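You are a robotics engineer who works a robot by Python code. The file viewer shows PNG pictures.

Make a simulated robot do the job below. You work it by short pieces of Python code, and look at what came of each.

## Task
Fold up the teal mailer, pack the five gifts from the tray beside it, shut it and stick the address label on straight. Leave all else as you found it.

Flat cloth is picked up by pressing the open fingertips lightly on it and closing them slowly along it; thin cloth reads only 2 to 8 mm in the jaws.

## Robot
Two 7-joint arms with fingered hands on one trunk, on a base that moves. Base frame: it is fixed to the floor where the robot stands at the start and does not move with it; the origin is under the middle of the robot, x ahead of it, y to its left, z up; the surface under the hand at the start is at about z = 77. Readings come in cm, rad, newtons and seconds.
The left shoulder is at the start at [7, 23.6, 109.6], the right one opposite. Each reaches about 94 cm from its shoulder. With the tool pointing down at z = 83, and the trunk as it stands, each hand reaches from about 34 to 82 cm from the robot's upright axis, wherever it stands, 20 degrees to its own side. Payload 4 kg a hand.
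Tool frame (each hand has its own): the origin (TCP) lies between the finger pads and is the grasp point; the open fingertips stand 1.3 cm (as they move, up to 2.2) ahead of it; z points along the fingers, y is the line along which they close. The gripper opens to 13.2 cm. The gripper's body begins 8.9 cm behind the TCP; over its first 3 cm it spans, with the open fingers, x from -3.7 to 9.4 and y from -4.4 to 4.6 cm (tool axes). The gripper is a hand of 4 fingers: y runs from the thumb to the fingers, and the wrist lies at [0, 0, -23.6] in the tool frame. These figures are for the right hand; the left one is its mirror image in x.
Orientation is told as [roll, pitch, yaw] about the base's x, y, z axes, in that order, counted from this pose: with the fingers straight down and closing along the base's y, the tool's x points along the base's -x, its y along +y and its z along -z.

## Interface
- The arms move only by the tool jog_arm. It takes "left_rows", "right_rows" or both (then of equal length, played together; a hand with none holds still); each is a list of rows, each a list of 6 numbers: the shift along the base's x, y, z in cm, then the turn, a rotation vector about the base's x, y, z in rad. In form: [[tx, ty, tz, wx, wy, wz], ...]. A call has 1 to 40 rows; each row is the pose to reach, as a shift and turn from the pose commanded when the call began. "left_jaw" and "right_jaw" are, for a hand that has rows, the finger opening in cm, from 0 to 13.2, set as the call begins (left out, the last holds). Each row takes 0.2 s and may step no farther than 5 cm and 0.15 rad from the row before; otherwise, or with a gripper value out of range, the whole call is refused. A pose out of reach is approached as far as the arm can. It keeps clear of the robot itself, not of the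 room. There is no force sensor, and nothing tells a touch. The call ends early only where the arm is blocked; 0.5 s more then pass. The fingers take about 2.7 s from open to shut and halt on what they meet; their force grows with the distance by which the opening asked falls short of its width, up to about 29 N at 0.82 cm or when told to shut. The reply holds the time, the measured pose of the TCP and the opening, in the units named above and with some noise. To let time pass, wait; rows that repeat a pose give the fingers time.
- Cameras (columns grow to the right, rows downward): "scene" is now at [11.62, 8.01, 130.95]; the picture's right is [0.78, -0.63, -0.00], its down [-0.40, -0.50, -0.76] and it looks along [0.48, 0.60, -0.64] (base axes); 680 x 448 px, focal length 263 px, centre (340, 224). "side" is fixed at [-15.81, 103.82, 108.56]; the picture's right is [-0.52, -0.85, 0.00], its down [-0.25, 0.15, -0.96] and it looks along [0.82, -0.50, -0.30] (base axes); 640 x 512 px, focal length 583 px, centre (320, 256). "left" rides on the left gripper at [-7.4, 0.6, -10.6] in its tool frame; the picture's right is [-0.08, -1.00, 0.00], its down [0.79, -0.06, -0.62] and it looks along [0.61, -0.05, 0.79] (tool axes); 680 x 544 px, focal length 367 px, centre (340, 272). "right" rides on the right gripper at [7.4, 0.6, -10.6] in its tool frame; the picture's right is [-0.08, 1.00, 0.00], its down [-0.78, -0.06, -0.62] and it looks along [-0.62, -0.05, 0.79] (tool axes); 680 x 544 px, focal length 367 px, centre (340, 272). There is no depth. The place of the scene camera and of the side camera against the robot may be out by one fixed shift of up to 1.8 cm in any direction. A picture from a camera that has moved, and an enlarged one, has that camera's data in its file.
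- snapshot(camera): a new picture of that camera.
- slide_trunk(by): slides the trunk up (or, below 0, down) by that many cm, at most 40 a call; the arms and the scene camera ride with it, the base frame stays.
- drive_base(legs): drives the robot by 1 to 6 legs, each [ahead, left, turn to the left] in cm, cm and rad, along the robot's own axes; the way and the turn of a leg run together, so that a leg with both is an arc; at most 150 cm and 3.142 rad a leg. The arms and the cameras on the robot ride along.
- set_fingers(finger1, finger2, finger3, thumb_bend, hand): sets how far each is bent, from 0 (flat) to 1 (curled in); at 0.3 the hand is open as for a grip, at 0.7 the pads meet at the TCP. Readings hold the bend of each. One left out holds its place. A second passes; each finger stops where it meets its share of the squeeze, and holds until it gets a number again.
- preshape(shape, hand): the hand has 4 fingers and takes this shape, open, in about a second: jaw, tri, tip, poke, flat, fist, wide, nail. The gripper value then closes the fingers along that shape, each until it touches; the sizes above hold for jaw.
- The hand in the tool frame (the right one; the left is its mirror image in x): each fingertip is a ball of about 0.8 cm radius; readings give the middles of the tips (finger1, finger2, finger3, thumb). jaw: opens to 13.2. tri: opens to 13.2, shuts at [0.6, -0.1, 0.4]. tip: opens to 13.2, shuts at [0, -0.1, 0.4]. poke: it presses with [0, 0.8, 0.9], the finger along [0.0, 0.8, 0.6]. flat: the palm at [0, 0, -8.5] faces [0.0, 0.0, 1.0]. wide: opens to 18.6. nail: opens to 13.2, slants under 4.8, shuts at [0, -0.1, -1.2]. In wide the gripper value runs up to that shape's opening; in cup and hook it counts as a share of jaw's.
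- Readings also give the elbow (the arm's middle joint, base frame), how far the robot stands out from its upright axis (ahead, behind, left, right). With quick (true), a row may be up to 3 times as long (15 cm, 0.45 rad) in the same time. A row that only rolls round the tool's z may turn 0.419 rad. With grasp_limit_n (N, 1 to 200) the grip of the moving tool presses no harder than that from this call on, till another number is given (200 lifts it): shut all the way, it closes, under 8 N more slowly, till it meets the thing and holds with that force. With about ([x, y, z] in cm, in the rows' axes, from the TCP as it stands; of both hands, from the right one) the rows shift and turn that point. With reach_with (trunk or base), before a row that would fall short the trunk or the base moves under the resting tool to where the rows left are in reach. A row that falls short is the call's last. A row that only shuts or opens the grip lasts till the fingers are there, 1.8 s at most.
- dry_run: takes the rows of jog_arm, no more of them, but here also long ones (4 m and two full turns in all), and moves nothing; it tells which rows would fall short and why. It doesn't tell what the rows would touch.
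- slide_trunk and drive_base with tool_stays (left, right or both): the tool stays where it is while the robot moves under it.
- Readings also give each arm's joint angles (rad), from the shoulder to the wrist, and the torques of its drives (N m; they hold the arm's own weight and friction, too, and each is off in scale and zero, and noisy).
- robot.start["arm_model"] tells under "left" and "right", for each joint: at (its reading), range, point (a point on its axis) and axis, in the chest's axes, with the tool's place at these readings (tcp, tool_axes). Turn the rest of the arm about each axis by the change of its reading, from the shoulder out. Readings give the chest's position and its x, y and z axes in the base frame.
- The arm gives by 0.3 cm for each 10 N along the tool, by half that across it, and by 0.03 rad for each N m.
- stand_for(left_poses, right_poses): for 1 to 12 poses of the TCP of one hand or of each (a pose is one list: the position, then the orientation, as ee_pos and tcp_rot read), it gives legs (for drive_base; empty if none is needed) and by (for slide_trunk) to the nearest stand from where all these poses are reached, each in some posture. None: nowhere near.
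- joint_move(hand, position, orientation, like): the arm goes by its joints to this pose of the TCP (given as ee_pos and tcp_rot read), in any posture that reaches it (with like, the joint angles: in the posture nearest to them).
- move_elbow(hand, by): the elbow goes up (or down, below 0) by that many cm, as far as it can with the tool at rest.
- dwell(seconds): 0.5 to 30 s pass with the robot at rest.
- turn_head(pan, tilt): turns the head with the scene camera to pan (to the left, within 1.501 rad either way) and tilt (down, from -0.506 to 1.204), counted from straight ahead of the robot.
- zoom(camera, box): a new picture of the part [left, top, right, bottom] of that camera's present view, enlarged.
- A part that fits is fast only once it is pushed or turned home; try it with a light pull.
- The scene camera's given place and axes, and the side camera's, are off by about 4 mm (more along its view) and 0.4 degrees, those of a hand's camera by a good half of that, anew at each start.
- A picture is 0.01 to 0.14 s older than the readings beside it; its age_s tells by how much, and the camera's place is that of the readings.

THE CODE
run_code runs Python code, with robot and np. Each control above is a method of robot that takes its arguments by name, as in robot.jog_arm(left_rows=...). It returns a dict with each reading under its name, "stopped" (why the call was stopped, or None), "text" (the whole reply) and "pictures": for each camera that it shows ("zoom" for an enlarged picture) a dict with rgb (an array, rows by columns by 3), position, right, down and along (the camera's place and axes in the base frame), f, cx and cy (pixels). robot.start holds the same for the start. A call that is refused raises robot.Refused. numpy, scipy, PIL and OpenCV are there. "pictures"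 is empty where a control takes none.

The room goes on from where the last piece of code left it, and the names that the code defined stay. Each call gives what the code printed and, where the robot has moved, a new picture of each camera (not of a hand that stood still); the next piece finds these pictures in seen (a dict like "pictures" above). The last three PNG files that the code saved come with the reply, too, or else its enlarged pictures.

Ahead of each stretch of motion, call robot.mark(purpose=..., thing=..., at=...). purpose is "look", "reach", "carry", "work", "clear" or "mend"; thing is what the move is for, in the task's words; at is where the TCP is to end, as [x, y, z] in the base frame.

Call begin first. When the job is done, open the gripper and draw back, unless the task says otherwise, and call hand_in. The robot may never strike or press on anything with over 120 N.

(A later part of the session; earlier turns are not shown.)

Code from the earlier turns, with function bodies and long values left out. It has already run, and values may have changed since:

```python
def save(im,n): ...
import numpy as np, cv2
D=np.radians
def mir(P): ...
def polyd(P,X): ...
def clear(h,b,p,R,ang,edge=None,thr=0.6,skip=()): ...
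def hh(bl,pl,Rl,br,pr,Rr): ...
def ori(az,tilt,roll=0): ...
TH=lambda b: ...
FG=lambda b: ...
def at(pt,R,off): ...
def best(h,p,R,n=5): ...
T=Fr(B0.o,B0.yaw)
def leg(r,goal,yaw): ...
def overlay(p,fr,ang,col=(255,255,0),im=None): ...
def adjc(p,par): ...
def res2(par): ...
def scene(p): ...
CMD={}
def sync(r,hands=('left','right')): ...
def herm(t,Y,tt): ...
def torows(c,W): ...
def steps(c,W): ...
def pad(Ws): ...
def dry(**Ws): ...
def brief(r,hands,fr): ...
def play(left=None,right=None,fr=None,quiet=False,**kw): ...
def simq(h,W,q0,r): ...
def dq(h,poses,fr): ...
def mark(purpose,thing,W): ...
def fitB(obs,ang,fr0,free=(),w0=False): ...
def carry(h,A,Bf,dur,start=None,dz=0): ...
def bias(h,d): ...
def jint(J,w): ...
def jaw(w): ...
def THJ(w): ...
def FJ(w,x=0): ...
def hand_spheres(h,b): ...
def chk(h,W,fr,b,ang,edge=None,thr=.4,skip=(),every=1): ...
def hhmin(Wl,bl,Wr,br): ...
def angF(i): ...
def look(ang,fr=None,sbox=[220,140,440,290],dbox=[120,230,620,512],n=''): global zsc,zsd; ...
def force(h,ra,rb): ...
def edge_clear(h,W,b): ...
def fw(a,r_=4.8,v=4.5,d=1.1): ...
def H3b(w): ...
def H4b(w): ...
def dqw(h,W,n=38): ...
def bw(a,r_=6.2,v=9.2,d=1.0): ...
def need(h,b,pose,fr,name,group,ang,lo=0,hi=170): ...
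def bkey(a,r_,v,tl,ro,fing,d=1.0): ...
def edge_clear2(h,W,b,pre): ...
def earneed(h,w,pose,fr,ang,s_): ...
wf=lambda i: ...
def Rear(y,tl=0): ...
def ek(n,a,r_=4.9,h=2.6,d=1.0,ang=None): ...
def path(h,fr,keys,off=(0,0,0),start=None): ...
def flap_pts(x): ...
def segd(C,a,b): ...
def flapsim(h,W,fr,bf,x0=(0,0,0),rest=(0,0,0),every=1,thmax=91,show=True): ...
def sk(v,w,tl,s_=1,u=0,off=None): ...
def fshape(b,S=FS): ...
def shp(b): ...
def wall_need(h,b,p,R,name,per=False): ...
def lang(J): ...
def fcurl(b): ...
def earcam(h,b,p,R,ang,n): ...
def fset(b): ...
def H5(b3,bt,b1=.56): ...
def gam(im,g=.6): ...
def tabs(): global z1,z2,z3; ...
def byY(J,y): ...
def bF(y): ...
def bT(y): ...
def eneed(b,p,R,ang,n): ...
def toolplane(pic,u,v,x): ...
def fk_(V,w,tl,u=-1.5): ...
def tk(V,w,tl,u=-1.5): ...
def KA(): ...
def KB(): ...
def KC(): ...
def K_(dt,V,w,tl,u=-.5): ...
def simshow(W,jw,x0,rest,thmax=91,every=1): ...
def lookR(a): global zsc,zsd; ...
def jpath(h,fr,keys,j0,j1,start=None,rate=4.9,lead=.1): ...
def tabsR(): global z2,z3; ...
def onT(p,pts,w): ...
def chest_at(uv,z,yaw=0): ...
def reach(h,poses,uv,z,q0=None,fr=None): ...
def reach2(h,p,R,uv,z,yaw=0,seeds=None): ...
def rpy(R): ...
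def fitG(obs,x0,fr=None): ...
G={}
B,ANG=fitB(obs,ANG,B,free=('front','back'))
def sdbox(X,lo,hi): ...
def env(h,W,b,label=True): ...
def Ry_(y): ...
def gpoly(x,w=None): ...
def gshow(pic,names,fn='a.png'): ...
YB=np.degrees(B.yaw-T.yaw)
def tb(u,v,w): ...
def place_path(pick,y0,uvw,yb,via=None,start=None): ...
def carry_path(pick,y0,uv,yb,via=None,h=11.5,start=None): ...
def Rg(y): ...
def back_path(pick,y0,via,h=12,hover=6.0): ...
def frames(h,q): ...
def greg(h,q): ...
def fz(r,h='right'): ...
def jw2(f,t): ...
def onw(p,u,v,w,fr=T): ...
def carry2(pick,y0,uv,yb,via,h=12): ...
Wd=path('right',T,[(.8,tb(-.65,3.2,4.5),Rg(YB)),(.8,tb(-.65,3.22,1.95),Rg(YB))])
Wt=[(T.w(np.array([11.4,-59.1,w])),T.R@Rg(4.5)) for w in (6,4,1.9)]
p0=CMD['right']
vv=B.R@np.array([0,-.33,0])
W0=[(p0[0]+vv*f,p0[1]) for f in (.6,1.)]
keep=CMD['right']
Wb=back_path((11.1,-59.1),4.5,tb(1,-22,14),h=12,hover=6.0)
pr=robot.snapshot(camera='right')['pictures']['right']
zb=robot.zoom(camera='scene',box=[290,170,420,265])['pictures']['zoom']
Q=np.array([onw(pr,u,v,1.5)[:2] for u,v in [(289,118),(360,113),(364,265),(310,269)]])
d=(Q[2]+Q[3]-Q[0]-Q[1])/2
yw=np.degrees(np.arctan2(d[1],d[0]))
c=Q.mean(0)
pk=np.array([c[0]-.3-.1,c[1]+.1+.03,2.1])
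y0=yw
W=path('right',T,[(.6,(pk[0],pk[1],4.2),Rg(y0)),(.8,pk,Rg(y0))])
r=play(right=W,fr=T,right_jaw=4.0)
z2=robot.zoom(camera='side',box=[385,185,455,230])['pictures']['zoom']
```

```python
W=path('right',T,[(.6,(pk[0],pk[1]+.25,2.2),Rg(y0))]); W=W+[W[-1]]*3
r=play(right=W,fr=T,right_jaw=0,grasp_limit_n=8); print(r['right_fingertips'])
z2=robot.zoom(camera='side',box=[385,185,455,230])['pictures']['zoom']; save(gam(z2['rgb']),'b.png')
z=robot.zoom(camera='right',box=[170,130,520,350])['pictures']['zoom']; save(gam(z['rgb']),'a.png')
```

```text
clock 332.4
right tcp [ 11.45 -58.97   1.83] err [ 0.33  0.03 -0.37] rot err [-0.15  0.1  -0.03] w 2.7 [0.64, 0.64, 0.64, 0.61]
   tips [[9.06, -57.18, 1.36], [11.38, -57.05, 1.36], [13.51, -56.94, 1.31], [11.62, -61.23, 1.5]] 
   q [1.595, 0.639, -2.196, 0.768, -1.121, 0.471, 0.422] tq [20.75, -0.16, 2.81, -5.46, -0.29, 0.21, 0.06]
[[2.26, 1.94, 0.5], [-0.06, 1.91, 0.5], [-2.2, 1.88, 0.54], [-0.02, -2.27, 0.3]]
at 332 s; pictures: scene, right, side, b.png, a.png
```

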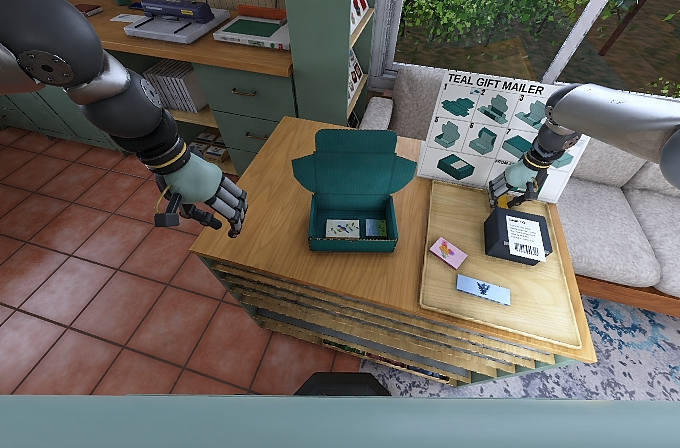

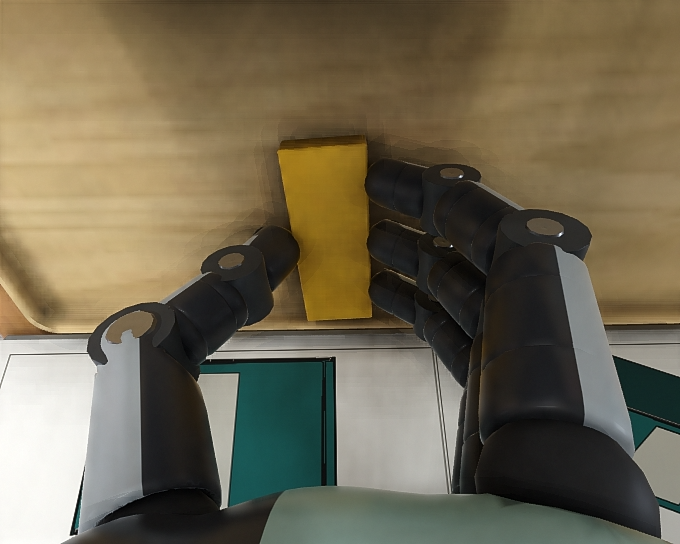

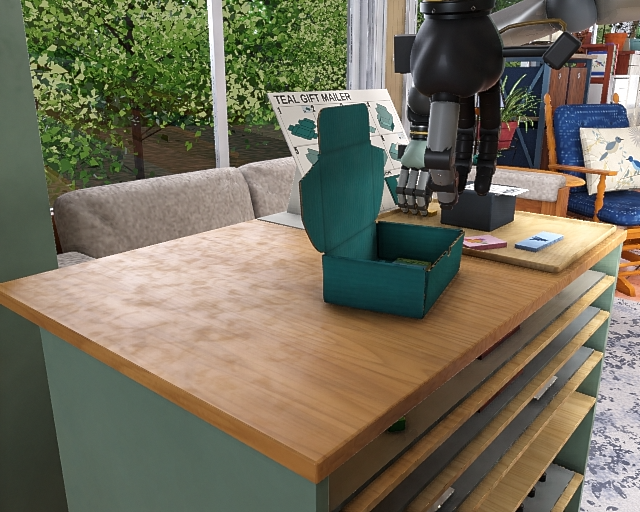

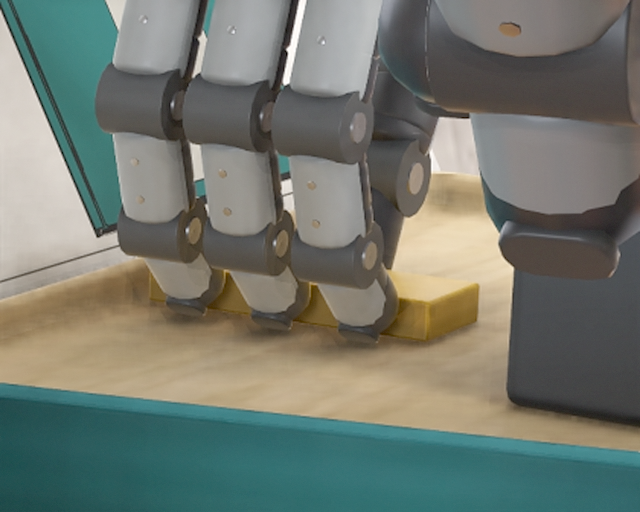

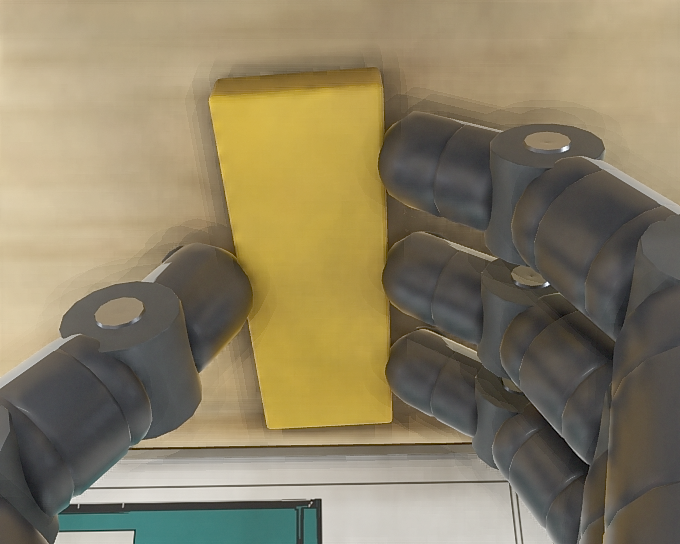

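```python
p=T.l(CMD['right'][0])
W=path('right',T,[(.5,p+[0,0,.4],Rg(y0)),(.7,p+[0,0,3.0],Rg(y0))])
robot.mark(purpose='carry',thing='yellow gift',at=[float(v) for v in T.w(np.array(tb(0,-5.6,2.6)))])
r=play(right=W,fr=T); print(r['right_fingertips'])
y1=YB+90
W=path('right',T,[(.8,p+[-.3,1.5,9],Rg(y0+.06*(y1-y0))),(1.5,tb(1.5,-24,13.5),Rg(y0+.55*(y1-y0))),(1.2,tb(-.5,-6.7,12),Rg(y1-3)),(.6,tb(-.5,-5.5,9.6),Rg(y1))])
Wd=path('right',T,[(1.2,tb(-.2,-5.6,2.5),Rg(y1))],start=W[-1])
e=env('right',W,jaw(2.7)); print(len(W),e,env('right',Wd,jaw(4)))
print([T.l(p).round(1).tolist() for p,R in W])
if r['right_width']>2.2 and all(v[0]>.5 for v in e.values()):
    r=play(right=W,fr=B); print(r['right_fingertips'])
```

```text
clock 334.1
right tcp [ 11.48 -59.     4.84] err [ 0.36 -0.   -0.36] rot err [-0.15  0.1  -0.03] w 2.7 [0.64, 0.64, 0.64, 0.61]
   tips [[9.09, -57.21, 4.37], [11.41, -57.09, 4.37], [13.55, -56.97, 4.32], [11.65, -61.26, 4.51]] 
   q [1.655, 0.661, -2.187, 0.81, -1.173, 0.461, 0.412] tq [21.59, -0.06, 3.63, -5.31, -0.44, 0.2, 0.11]
[[2.26, 1.94, 0.5], [-0.06, 1.91, 0.5], [-2.2, 1.88, 0.54], [-0.02, -2.27, 0.3]]
23 {'dR': (1.87, 'thm', 16), 'lid': (1.7, 'thm', 22)} {'lid': (0.49, 'thm', 5), 'iR': (0.95, 'f1d', 5), 'oR': (1.6, 'f1d', 5), 'front': (1.35, 'f1m', 5), 'back': (0.55, 'thm', 5)}
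[[11.1, -58.9, 5.9], [11.1, -58.6, 7.5], [11.0, -58.2, 9.4], [10.9, -57.7, 10.9], [10.6, -57.1, 11.5], [9.8, -55.9, 11.9], [8.5, -54.3, 12.3], [6.8, -52.3, 12.7], [4.9, -50.0, 13.0], [3.0, -47.6, 13.2], [1.1, -45.2, 13.4], [-0.5, -42.8, 13.5], [-1.8, -40.6, 13.5], [-3.1, -37.9, 13.4], [-4.3, -34.9, 13.3], [-5.5, -31.8, 13.0], [-6.5, -29.0, 12.8], [-7.2, -26.7, 12.5], [-7.7, -25.3, 12.1], [-7.8, -24.7, 11.6], [-8.0, -24.2, 10.6], [-8.0, -23.9, 9.8], [-8.0, -23.9, 9.6]]
clock 339.8
right tcp [-0.11 -5.65  9.26] err [ 0.39 -0.15 -0.34] rot err [-0.11  0.09 -0.26] w 2.68 [0.64, 0.64, 0.63, 0.61]
   tips [[-2.07, -7.9, 8.8], [-2.03, -5.58, 8.8], [-1.99, -3.44, 8.75], [2.13, -5.59, 8.99]] 
   q [1.859, 0.297, -2.072, 1.604, -1.134, 0.281, -0.265] tq [19.88, 1.02, 6.24, -4.43, -0.45, 0.4, 0.03]
[[2.26, 1.94, 0.5], [-0.06, 1.91, 0.5], [-2.2, 1.88, 0.54], [-0.07, -2.24, 0.23]]
at 340 s; pictures: scene, right, side
```

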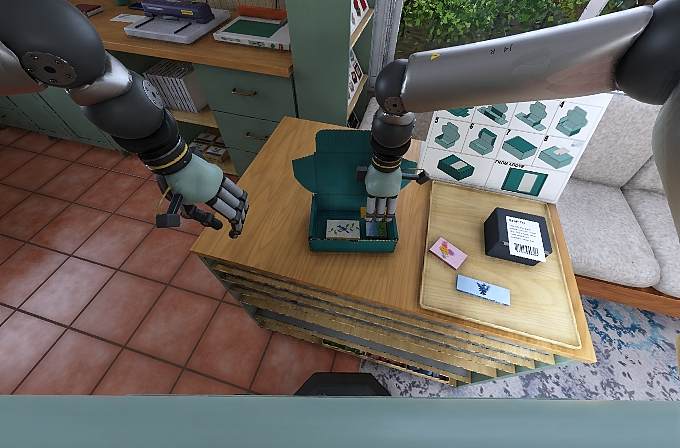

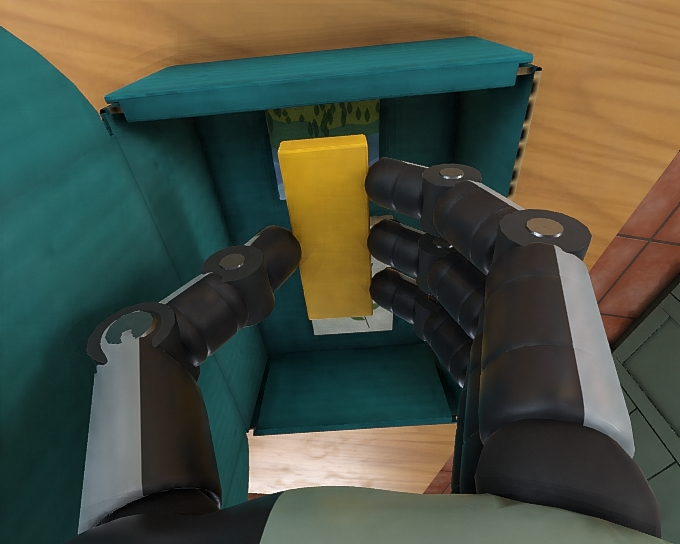

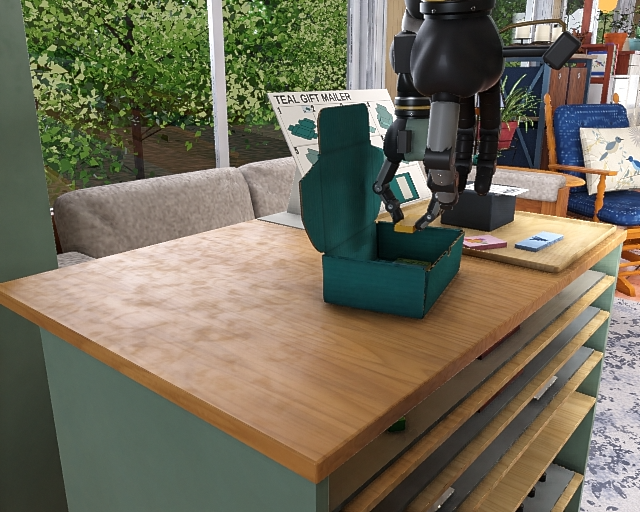

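```python
Wd=path('right',T,[(.7,tb(-.65,-5.55,5.2),Rg(y1)),(.7,tb(-.65,-5.55,2.92),Rg(y1))])
mark('carry','yellow gift',Wd)
r=play(right=Wd,fr=B)
print(T.l(gpoly(G['pink'])).round(2))
Wb=back_path((-10.1,-44.6),62,None,h=12,hover=6.0)
print(len(Wb),env('right',Wb[:6],jaw(4.0)),env('right',Wb[6:],jaw(4)),env('right',Wb[12:],jaw(7.5)))
print([T.l(p).round(1).tolist() for p,R in Wb])
Wt=[(T.w(np.array([-10.1,-44.6,w])),T.R@Rg(62)) for w in (6,4,1.9)]; print(env('right',Wt,jaw(7.2)))
```

```text
clock 341.6
right tcp [-0.37 -5.46  2.61] err [ 0.28  0.09 -0.31] rot err [ 0.    0.09 -0.26] w 2.69 [0.63, 0.63, 0.63, 0.61]
   tips [[-2.33, -7.71, 2.15], [-2.29, -5.39, 2.15], [-2.25, -3.25, 2.11], [1.87, -5.4, 2.34]] 
   q [1.751, 0.262, -2.135, 1.548, -1.044, 0.206, -0.274] tq [19.28, 0.9, 5.17, -3.47, -0.38, 0.2, 0.04]
[[ -5.71 -42.33   1.69]
 [ -9.27 -49.1    1.69]
 [-14.57 -46.31   1.69]
 [-11.01 -39.54   1.69]]
17 {'front': (1.38, 'f1m', 0), 'back': (1.44, 'thm', 0), 'lid': (1.03, 'thm', 0), 'oR': (1.65, 'f1d', 0), 'iR': (1.0, 'f1d', 0)} {} {}
[[-8.2, -24.0, 3.5], [-8.2, -24.0, 5.0], [-8.2, -24.0, 6.8], [-8.2, -24.0, 8.6], [-8.1, -24.1, 10.0], [-7.9, -25.1, 11.3], [-7.7, -26.4, 12.0], [-7.9, -28.5, 12.0], [-8.4, -31.6, 11.8], [-9.1, -35.2, 11.6], [-9.8, -38.8, 11.4], [-10.4, -41.9, 11.1], [-10.6, -43.8, 10.7], [-10.5, -44.2, 10.1], [-10.3, -44.4, 8.5], [-10.2, -44.5, 6.8], [-10.1, -44.6, 6.0]]
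{}
at 342 s; pictures: scene, right, side
```

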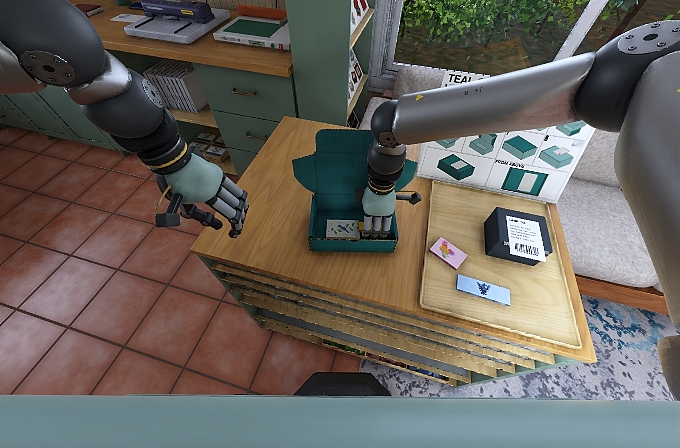

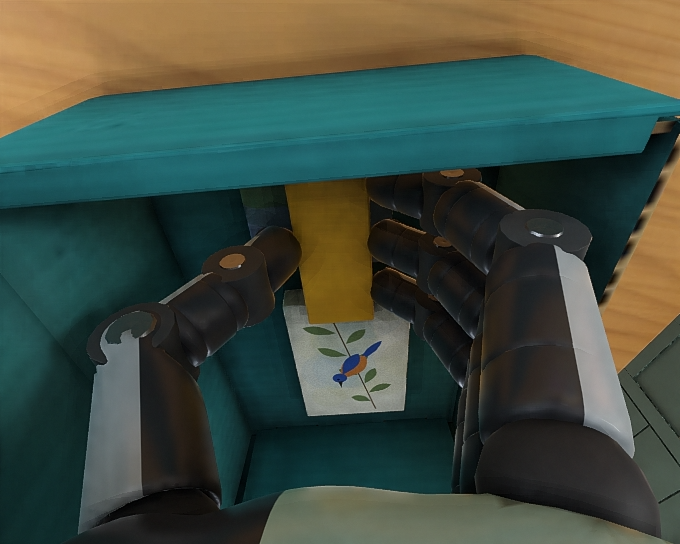

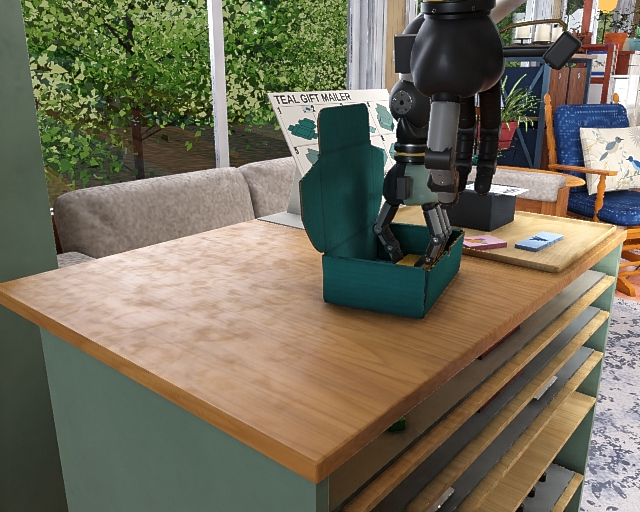

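```python
p0=CMD['right']
W0=[(p0[0]+np.array([0,0,.1*(i+1)]),p0[1]) for i in range(2)]
mark('reach','pink gift',Wb)
r=play(right=W0+Wb,fr=T,right_jaw=7.1)
pr=robot.snapshot(camera='right')['pictures']['right']; gshow(pr,['pink','blue'])
zb=robot.zoom(camera='scene',box=[290,170,420,265])['pictures']['zoom']; save(gam(zb['rgb']),'b.png')
```

```text
clock 345.7
right tcp [ -9.86 -44.76   5.7 ] err [ 0.24 -0.16 -0.3 ] rot err [-0.24  0.03 -0.03] w 7.09 [0.49, 0.49, 0.49, 0.48]
   tips [[-14.78, -44.76, 5.29], [-13.66, -42.71, 5.24], [-12.59, -40.79, 5.27], [-5.78, -46.91, 5.22]] 
   q [1.862, 0.874, -2.162, 1.957, -1.148, 0.065, 0.215] tq [15.83, -2.22, 6.58, -2.26, -0.27, 0.24, 0.09]
at 346 s; pictures: scene, right, side, a.png, b.png
```

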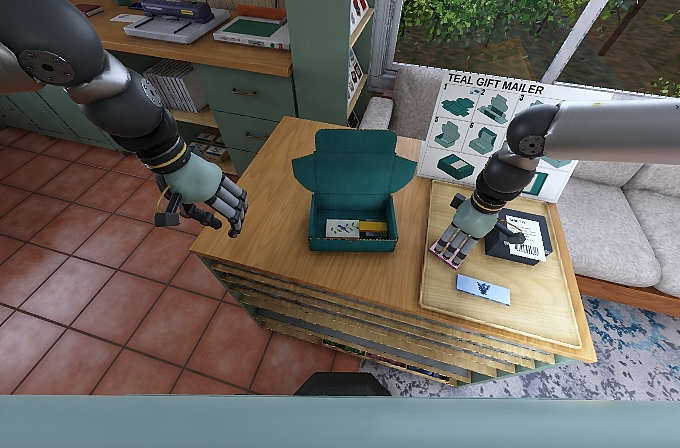

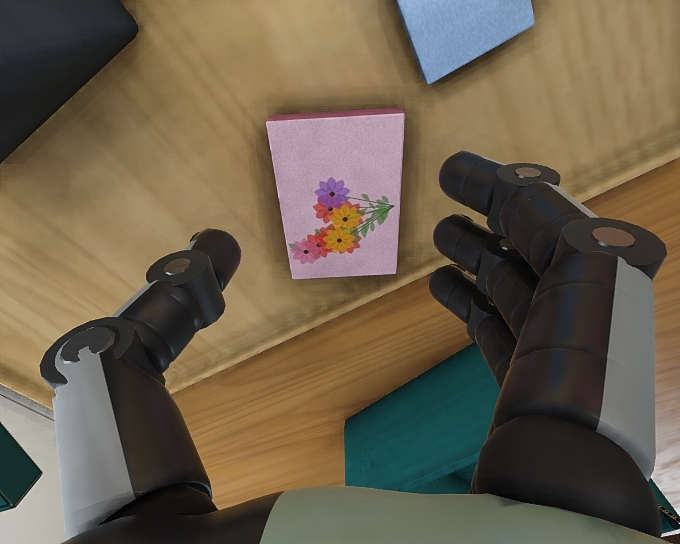

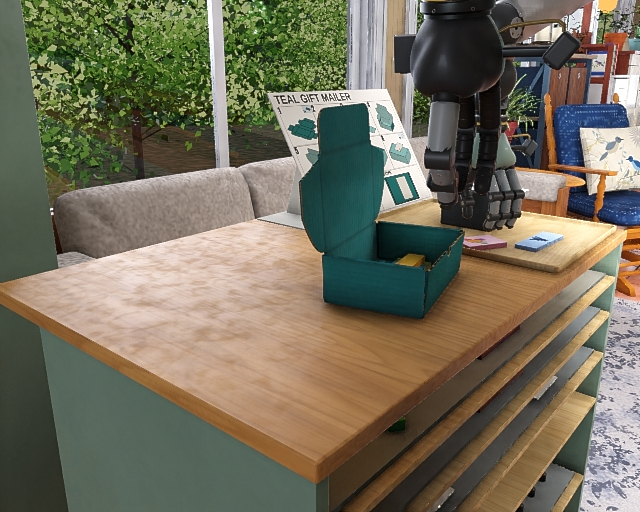

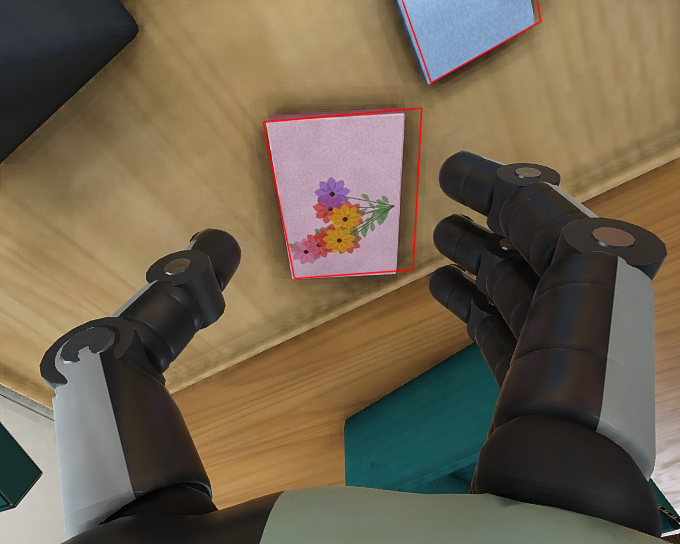

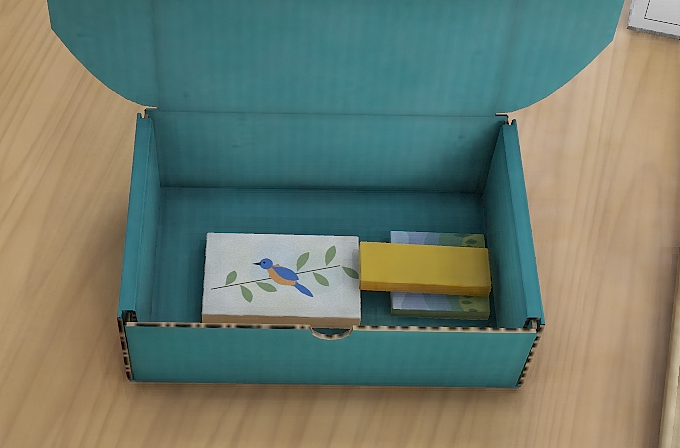

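```python
prPink=pr
Q=np.array([onw(pr,u,v,1.5)[:2] for u,v in [(267,121),(404,113),(396,274),(292,278)]]); print(Q.round(2),Q.mean(0))
d=(Q[2]+Q[3]-Q[0]-Q[1])/2; yw=np.degrees(np.arctan2(d[1],d[0])); print(yw,np.linalg.norm(d),np.linalg.norm(Q[1]-Q[0]))
print('bottom',[onw(pr,u,v,.52)[:2].round(2) for u,v in [(270,115),(403,108)]])
print('rim',[onw(pr,u,v,.6)[:2].round(2) for u,v in [(300,312),(400,268)]],[onw(pr,u,v,1.2)[:2].round(2) for u,v in [(300,331),(400,286)]])
print('blue',[onw(pr,u,v,1.2)[:2].round(2) for u,v in [(428,84),(535,24)]])
z=robot.zoom(camera='right',box=[250,200,450,360])['pictures']['zoom']; save(gam(z['rgb']),'a.png')
```

```text
[[ -9.36 -49.03]
 [-13.94 -46.45]
 [-10.12 -39.63]
 [ -5.51 -42.32]] [ -9.73 -44.36]
60.513720273015736 7.780072939438009 5.2562953368840555
bottom [array([ -9.32, -49.02]), array([-14.01, -46.34])]
rim [array([ -3.87, -39.48]), array([-10.27, -39.18])] [array([ -3.33, -38.67]), array([ -9.86, -38.54])]
blue [array([-15.15, -46.8 ]), array([-19.03, -46.54])]
at 346 s; pictures: a.png
```

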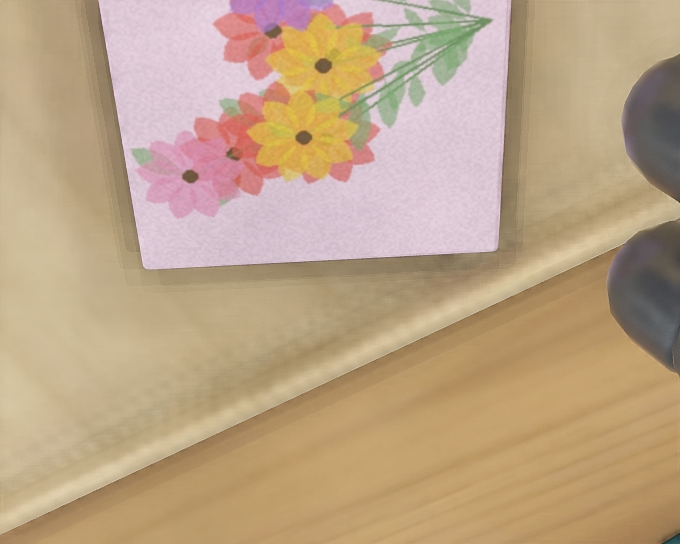

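```python
z2=robot.zoom(camera='side',box=[455,220,575,265])['pictures']['zoom']; save(gam(z2['rgb']),'a.png')
y0=60.5; ax=np.array([np.cos(D(y0)),np.sin(D(y0))]); ay=np.array([-ax[1],ax[0]])
c=np.array([-9.73,-44.33])-.5*ax+.1*ay
pk=np.array([c[0]-.33,c[1]+.08,2.08])
W=path('right',T,[(.5,(pk[0],pk[1],3.8),Rg(y0)),(.7,pk,Rg(y0))])
mark('reach','pink gift',W)
r=play(right=W,fr=T)
r=play(right=[W[-1]]*5,fr=T,right_jaw=0,grasp_limit_n=8)
print(r['right_fingertips'])
z2=robot.zoom(camera='side',box=[455,215,525,260])['pictures']['zoom']; save(gam(z2['rgb']),'b.png')
```

```text
clock 347.5
right tcp [-10.13 -44.68   1.89] err [ 0.26 -0.05 -0.19] rot err [-0.25 -0.22 -0.13] w 7.1 [0.49, 0.49, 0.49, 0.48]
   tips [[-15.05, -44.54, 1.46], [-13.87, -42.52, 1.41], [-12.74, -40.63, 1.45], [-6.16, -46.86, 1.57]] 
   q [1.792, 0.852, -2.199, 1.927, -1.072, 0.005, 0.232] tq [14.34, -1.81, 5.65, -1.77, -0.14, 0.44, 0.04]
clock 349.0
right tcp [-10.15 -44.64   1.94] err [ 0.25 -0.01 -0.14] rot err [-0.2  -0.12 -0.13] w 5.19 [0.57, 0.57, 0.57, 0.51]
   tips [[-13.91, -45.17, 1.44], [-12.65, -43.24, 1.35], [-11.55, -41.23, 1.36], [-6.64, -46.63, 1.51]] 
   q [1.794, 0.85, -2.197, 1.927, -1.072, 0.007, 0.232] tq [13.54, -1.34, 5.13, -2.39, -0.13, 0.38, -0.02]
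[[2.32, 3.0, 0.55], [0.01, 2.86, 0.63], [-2.27, 2.9, 0.62], [-0.01, -4.03, 0.37]]
at 349 s; pictures: scene, right, side, a.png, b.png
```

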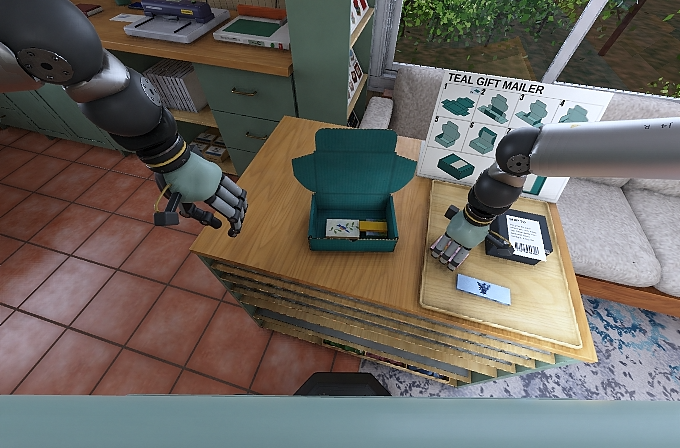

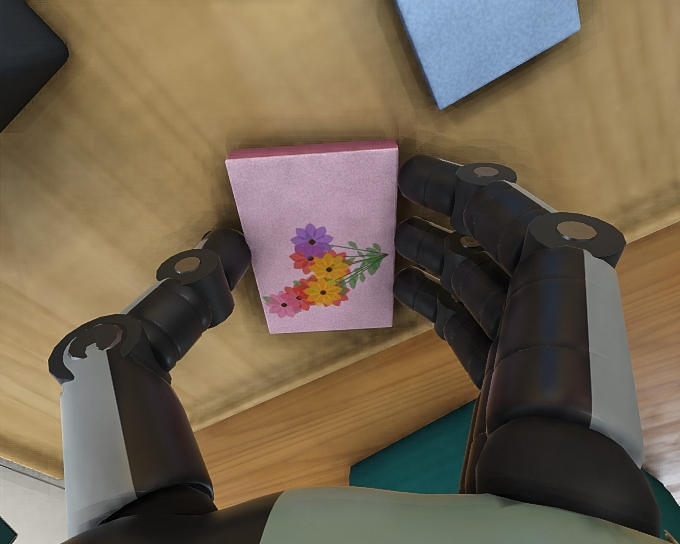

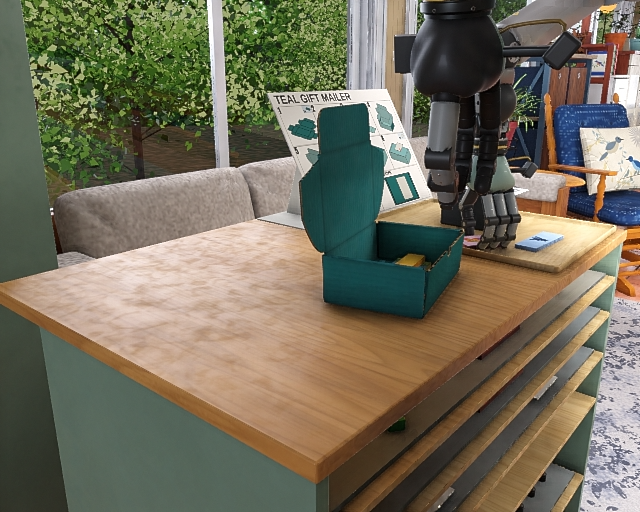

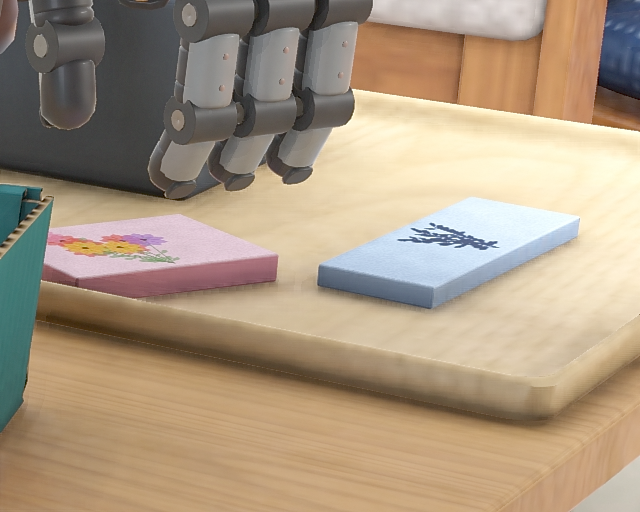

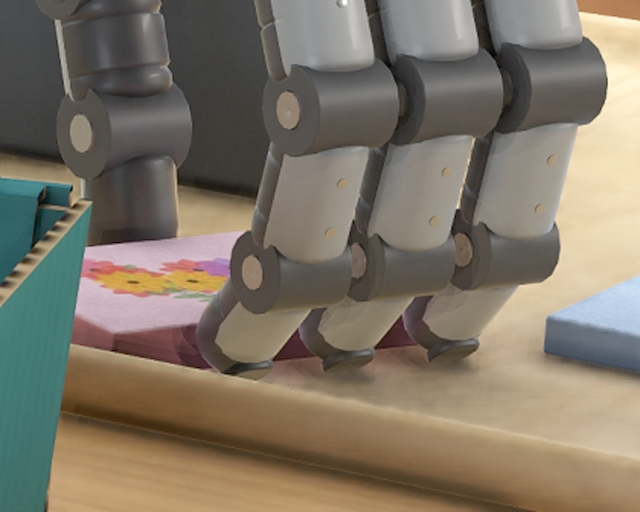

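```python
p=T.l(CMD['right'][0])
W=path('right',T,[(.5,p+[0,0,.5],Rg(y0)),(.7,p+[0,0,3.0],Rg(y0))])
robot.mark(purpose='carry',thing='pink gift',at=[float(v) for v in T.w(np.array(tb(-.5,2.6,3)))])
r=play(right=W,fr=T); print(r['right_fingertips'])
y1=YB+90
W=path('right',T,[(.8,p+[.3,3,8.8],Rg(y0+.15*(y1-y0))),(1.0,tb(-1.5,-10,12.5),Rg(y0+.8*(y1-y0))),(.9,tb(-.9,1.6,11.8),Rg(y1-1)),(.6,tb(-.8,2.7,9.6),Rg(y1))])
Wd=path('right',T,[(1.2,tb(-.5,2.6,2.9),Rg(y1))],start=W[-1])
e=env('right',W,jw2(4.2,6.2)); print(len(W),e,env('right',Wd,jaw(6.8)))
print([B.l(p).round(1).tolist() for p,R in W])
if r['right_width']>4.7 and all(v[0]>.5 for v in e.values()):
    r=play(right=W,fr=B); print(r['right_fingertips'])
```

```text
clock 351.3
right tcp [-10.11 -44.6    4.66] err [ 0.28  0.03 -0.42] rot err [-0.03  0.18 -0.02] w 5.06 [0.58, 0.58, 0.58, 0.51]
   tips [[-13.74, -45.23, 4.26], [-12.62, -43.2, 4.14], [-11.41, -41.23, 4.26], [-6.61, -46.58, 4.21]] 
   q [1.843, 0.869, -2.171, 1.955, -1.126, 0.047, 0.244] tq [15.9, -2.51, 6.53, -2.85, -0.44, 0.39, 0.11]
[[2.33, 2.84, 0.46], [0.01, 2.86, 0.58], [-2.3, 2.78, 0.45], [-0.01, -4.03, 0.37]]
17 {'lid': (1.64, 'thm', 16)} {'lid': (0.77, 'thm', 5), 'front': (0.65, 'f3d', 4), 'back': (0.94, 'thm', 5)}
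[[-7.9, -24.7, 5.9], [-7.7, -24.1, 7.7], [-7.4, -23.2, 9.7], [-7.0, -22.1, 10.9], [-6.3, -20.6, 11.4], [-5.1, -18.2, 11.8], [-3.8, -15.5, 12.2], [-2.5, -12.6, 12.4], [-1.5, -10.0, 12.5], [-1.0, -7.2, 12.5], [-0.8, -4.0, 12.3], [-0.8, -1.0, 12.2], [-0.9, 1.1, 11.9], [-0.9, 1.9, 11.5], [-0.8, 2.4, 10.6], [-0.8, 2.7, 9.7], [-0.8, 2.7, 9.6]]
clock 355.7
right tcp [-0.47  2.52  9.16] err [ 0.33 -0.18 -0.44] rot err [-0.17  0.03 -0.21] w 5.06 [0.58, 0.58, 0.58, 0.51]
   tips [[-3.32, 0.2, 8.76], [-3.34, 2.52, 8.63], [-3.25, 4.83, 8.75], [3.56, 2.52, 8.72]] 
   q [1.834, 0.096, -2.042, 1.471, -1.136, 0.321, -0.182] tq [20.23, 1.81, 6.16, -4.44, -0.41, 0.32, 0.03]
[[2.33, 2.84, 0.46], [0.01, 2.86, 0.58], [-2.3, 2.78, 0.45], [-0.01, -4.03, 0.37]]
at 356 s; pictures: scene, right, side
```

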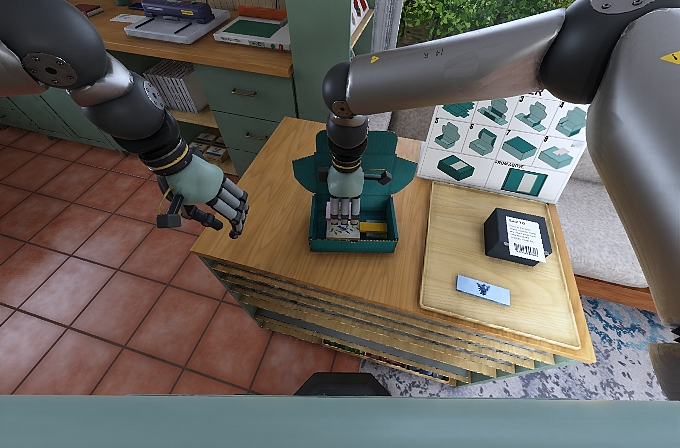

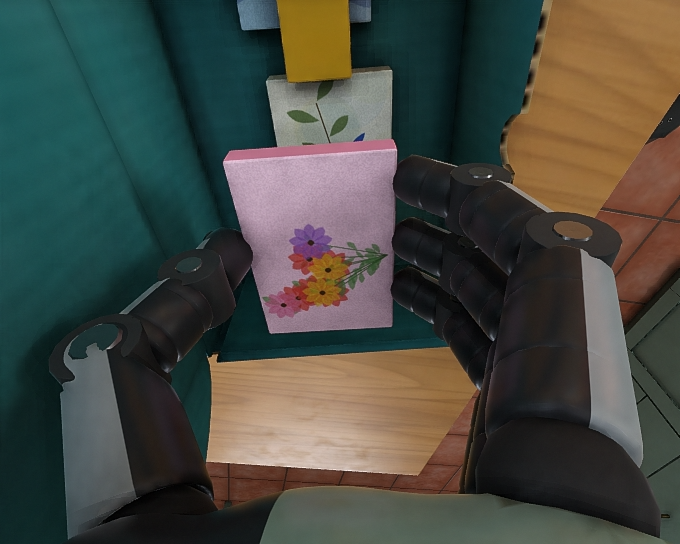

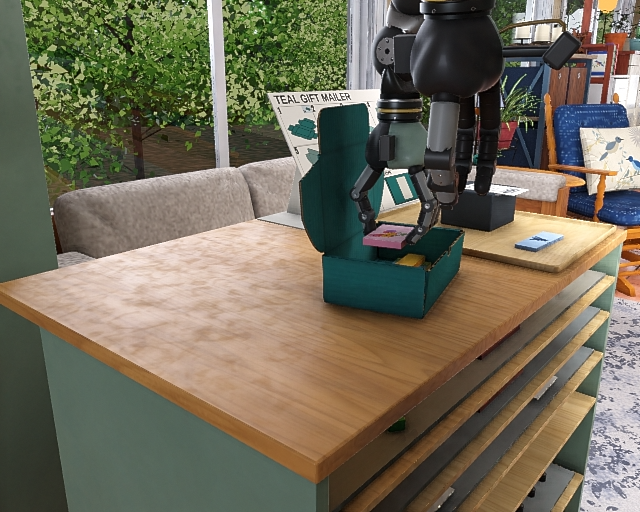

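```python
Wd=path('right',T,[(.7,tb(-.78,2.72,5.4),Rg(y1)),(.7,tb(-.78,2.72,3.3),Rg(y1))])
mark('carry','pink gift',Wd)
r=play(right=Wd,fr=B)
Wb=back_path((-17.5,-52.6),-4,tb(-5,-15,13.5),h=12.5,hover=6.0)
print(len(Wb),env('right',Wb[:6],jaw(6.8)),env('right',Wb[6:],jaw(6.8)),env('right',Wb[14:],jaw(13.2)),dqw('right',Wb))
print([T.l(p).round(1).tolist() for p,R in Wb])
Wt=[(T.w(np.array([-17.2,-52.6,w])),T.R@Rg(-4)) for w in (6,4,1.8)]; print(env('right',Wt,jaw(13.2)))
print(jaw(12),jaw(13.2))
```

```text
clock 357.4
right tcp [-0.66  2.74  2.88] err [ 0.12  0.02 -0.42] rot err [-0.23  0.03 -0.21] w 5.02 [0.58, 0.58, 0.58, 0.51]
   tips [[-3.53, 0.38, 2.28], [-3.53, 2.74, 2.35], [-3.44, 5.05, 2.47], [3.36, 2.73, 2.44]] 
   q [1.721, 0.059, -2.091, 1.405, -1.072, 0.246, -0.197] tq [20.44, 0.58, 5.74, -4.49, -0.41, 0.38, 0.03]
27 {'front': (0.41, 'f1d', 0), 'back': (1.62, 'thm', 0), 'lid': (1.12, 'thm', 0)} {'lid': (1.95, 'thm', 0)} {} ('every row is in reach', 1)
[[-10.4, -16.0, 3.7], [-10.4, -16.0, 4.7], [-10.4, -16.0, 6.2], [-10.4, -16.0, 7.7], [-10.4, -16.0, 9.1], [-10.3, -16.3, 10.3], [-10.2, -17.2, 11.6], [-10.0, -18.4, 12.5], [-9.8, -19.8, 12.7], [-9.5, -21.7, 13.0], [-9.3, -24.0, 13.2], [-9.1, -26.5, 13.3], [-9.1, -29.2, 13.4], [-9.4, -31.7, 13.5], [-10.0, -34.1, 13.5], [-10.9, -36.6, 13.4], [-12.1, -39.5, 13.2], [-13.5, -42.6, 12.9], [-14.9, -45.7, 12.5], [-16.2, -48.4, 12.0], [-17.3, -50.5, 11.4], [-17.9, -51.8, 10.9], [-18.0, -52.2, 10.2], [-17.9, -52.3, 8.9], [-17.7, -52.5, 7.4], [-17.5, -52.6, 6.2], [-17.5, -52.6, 6.0]]
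{}
[array([[ 3.  , -9.3 ],
       [ 5.74, -4.89],
       [ 6.62, -1.88],
       [ 6.81,  0.5 ]]), array([[ 3.  , -9.3 ],
       [ 5.74, -4.89],
       [ 6.62, -1.88],
       [ 6.81,  0.5 ]]), array([[ 3.  , -9.3 ],
       [ 5.74, -4.89],
       [ 6.62, -1.88],
       [ 6.81,  0.5 ]]), array([[-3.1 , -9.3 ],
       [-6.03, -4.77],
       [-6.85, -1.81],
       [-6.99,  0.38]])] [array([[ 3.  , -9.3 ],
       [ 5.92, -4.9 ],
       [ 7.06, -1.9 ],
       [ 7.42,  0.5 ]]), array([[ 3.  , -9.3 ],
       [ 5.92, -4.9 ],
       [ 7.06, -1.9 ],
       [ 7.42,  0.5 ]]), array([[ 3.  , -9.3 ],
       [ 5.92, -4.9 ],
       [ 7.06, -1.9 ],
       [ 7.42,  0.5 ]]), array([[-3.1 , -9.3 ],
       [-6.05, -4.77],
       [-7.27, -1.8 ],
       [-7.6 ,  0.38]])]
at 357 s; pictures: scene, right, side
```

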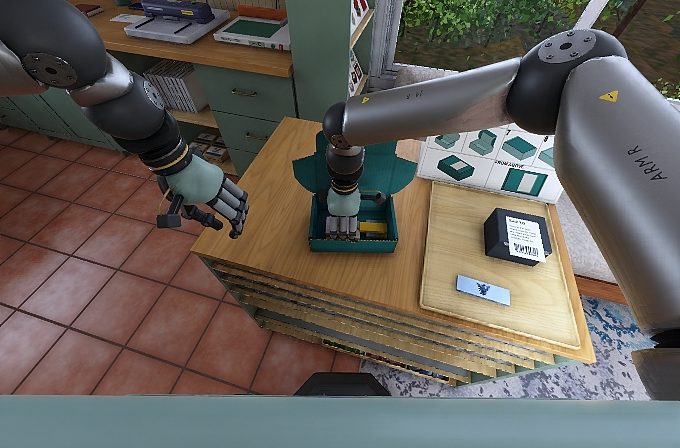

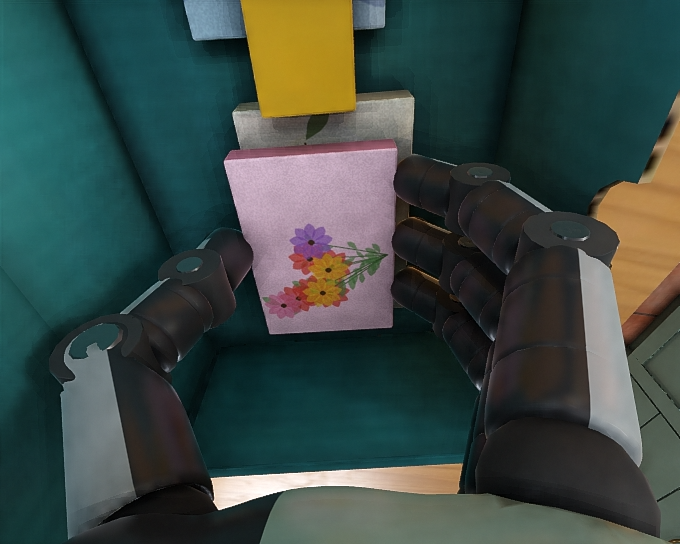

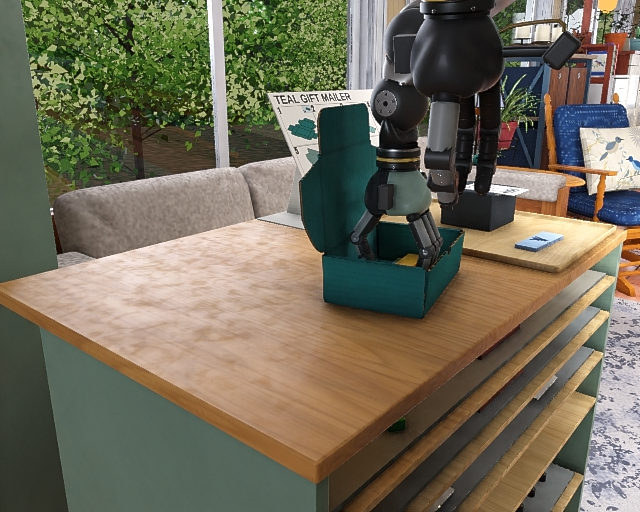

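```python
p0=CMD['right']; vv=B.R@np.array([.15,0,.1])
W0=[(p0[0]+vv*f,p0[1]) for f in (.5,1.)]
keep=CMD['right']; CMD['right']=W0[-1]; Wb=back_path((-17.5,-52.6),-4,tb(-5,-15,13.5),h=12.5,hover=6.0); CMD['right']=keep
mark('reach','blue gift',Wb)
r=play(right=W0+Wb,fr=T,right_jaw=6.6)
pr=robot.snapshot(camera='right')['pictures']['right']; gshow(pr,['blue'])
zb=robot.zoom(camera='scene',box=[290,170,420,265])['pictures']['zoom']; save(gam(zb['rgb']),'b.png')
```

```text
clock 364.6
right tcp [-17.09 -52.67   5.58] err [ 0.41 -0.07 -0.42] rot err [-0.04 -0.23  0.02] w 6.65 [0.5, 0.5, 0.5, 0.5]
   tips [[-19.06, -48.4, 5.18], [-16.81, -48.55, 5.18], [-14.46, -48.84, 5.05], [-17.36, -56.96, 5.05]] 
   q [1.861, 1.23, -2.147, 2.234, -1.239, -0.098, 1.286] tq [9.71, -3.62, 6.05, -1.48, -0.26, 0.21, 0.13]
at 365 s; pictures: scene, right, side, a.png, b.png
```

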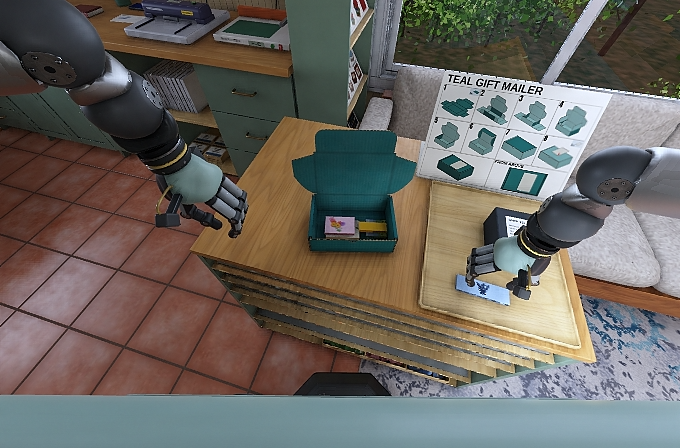

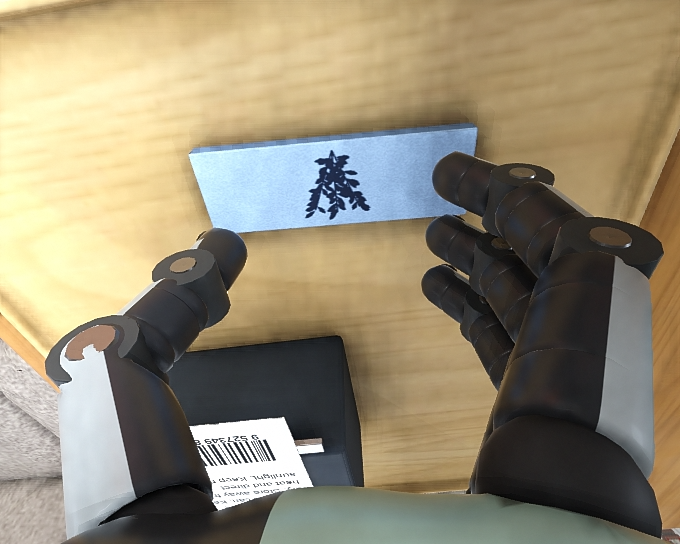

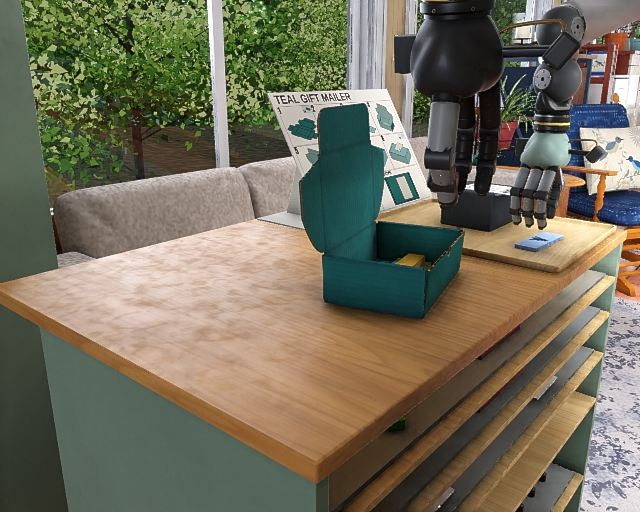

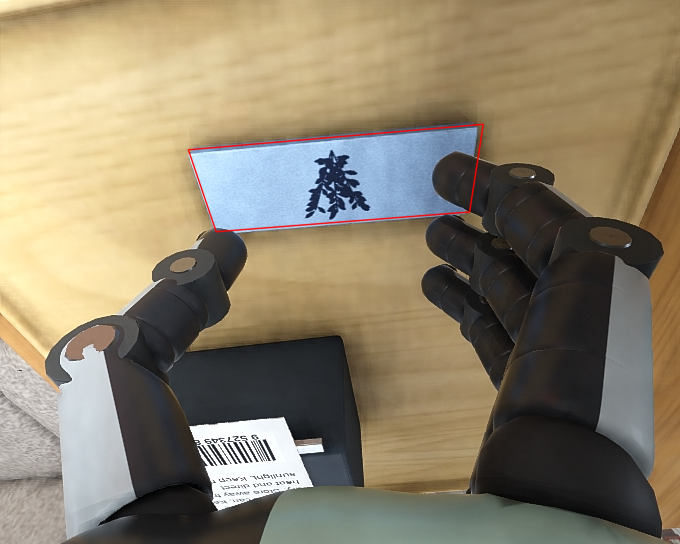

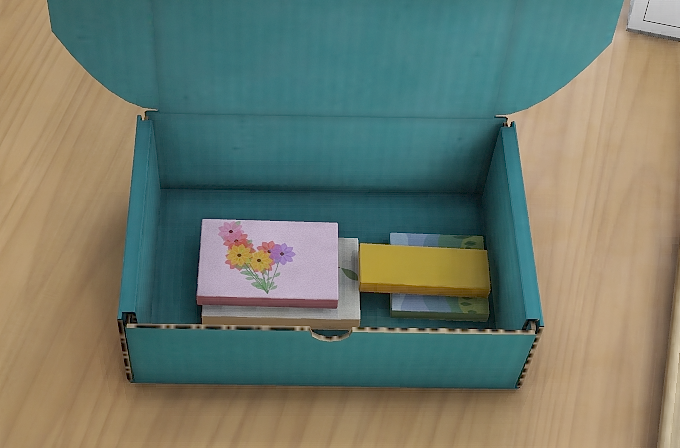

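```python
prBlue=pr
Q=np.array([onw(pr,u,v,1.27)[:2] for u,v in [(189,154),(477,127),(435,216),(248,232)]]); print(Q.round(2))
d=Q[1]-Q[0]; yw=np.degrees(np.arctan2(d[1],d[0]))-90; L_=np.linalg.norm(d); ax=np.array([np.cos(D(yw)),np.sin(D(yw))]); wd=(Q[2:]-Q[0])@ax; print(yw,L_,wd)
c=(Q[0]+Q[1])/2+ax*wd.mean()/2; print(c)
zL1=robot.zoom(camera='right',box=[160,330,400,522])['pictures']['zoom']; save(gam(zL1['rgb']),'a.png')
```

```text
[[-19.87 -58.43]
 [-19.16 -46.77]
 [-15.34 -48.38]
 [-15.87 -57.18]]
-3.4700467712917487 11.682091570633895 [3.9  3.92]
[-17.56 -52.72]
at 365 s; pictures: a.png
```

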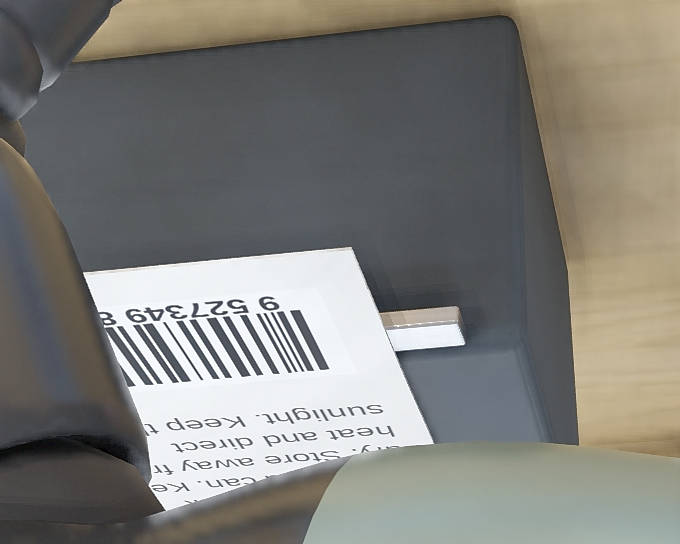

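```python
y0=-3.6; pk=np.array([c[0]-.4,c[1]+.07+.1,2.12])
W=path('right',T,[(1.2,(pk[0],pk[1],3.9),Rg(y0)),(.7,pk,Rg(y0))])
mark('reach','blue gift',W)
r=play(right=W,fr=T,right_jaw=13.1)
z2=robot.zoom(camera='side',box=[500,210,580,265])['pictures']['zoom']; save(gam(z2['rgb']),'a.png')
r=play(right=[W[-1]]*4,fr=T,right_jaw=0,grasp_limit_n=8)
print(r['right_fingertips'])
z2=robot.zoom(camera='side',box=[500,210,580,265])['pictures']['zoom']; save(gam(z2['rgb']),'b.png')
```

```text
clock 367.6
right tcp [-17.63 -52.63   1.83] err [ 0.33 -0.08 -0.29] rot err [-0.16 -0.22 -0.38] w 13.11 [0.3, 0.3, 0.31, 0.29]
   tips [[-19.4, -45.09, 1.39], [-17.09, -45.29, 1.43], [-14.76, -45.48, 1.41], [-18.22, -60.07, 1.39]] 
   q [1.759, 1.204, -2.169, 2.194, -1.15, -0.175, 1.257] tq [10.15, -2.72, 5.65, -1.08, -0.27, 0.3, 0.11]
clock 369.3
right tcp [-17.64 -52.64   1.86] err [ 0.32 -0.09 -0.26] rot err [-0.15 -0.16 -0.43] w 11.18 [0.36, 0.36, 0.4, 0.35]
   tips [[-19.49, -46.07, 1.4], [-17.22, -46.25, 1.46], [-14.96, -47.01, 1.3], [-18.08, -59.4, 1.35]] 
   q [1.761, 1.204, -2.169, 2.194, -1.152, -0.175, 1.258] tq [10.55, -2.7, 5.4, -0.85, -0.14, 0.38, 0.08]
[[2.31, 6.42, 0.55], [0.03, 6.4, 0.5], [-2.27, 5.8, 0.65], [-0.03, -6.78, 0.41]]
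at 369 s; pictures: scene, right, side, a.png, b.png
```

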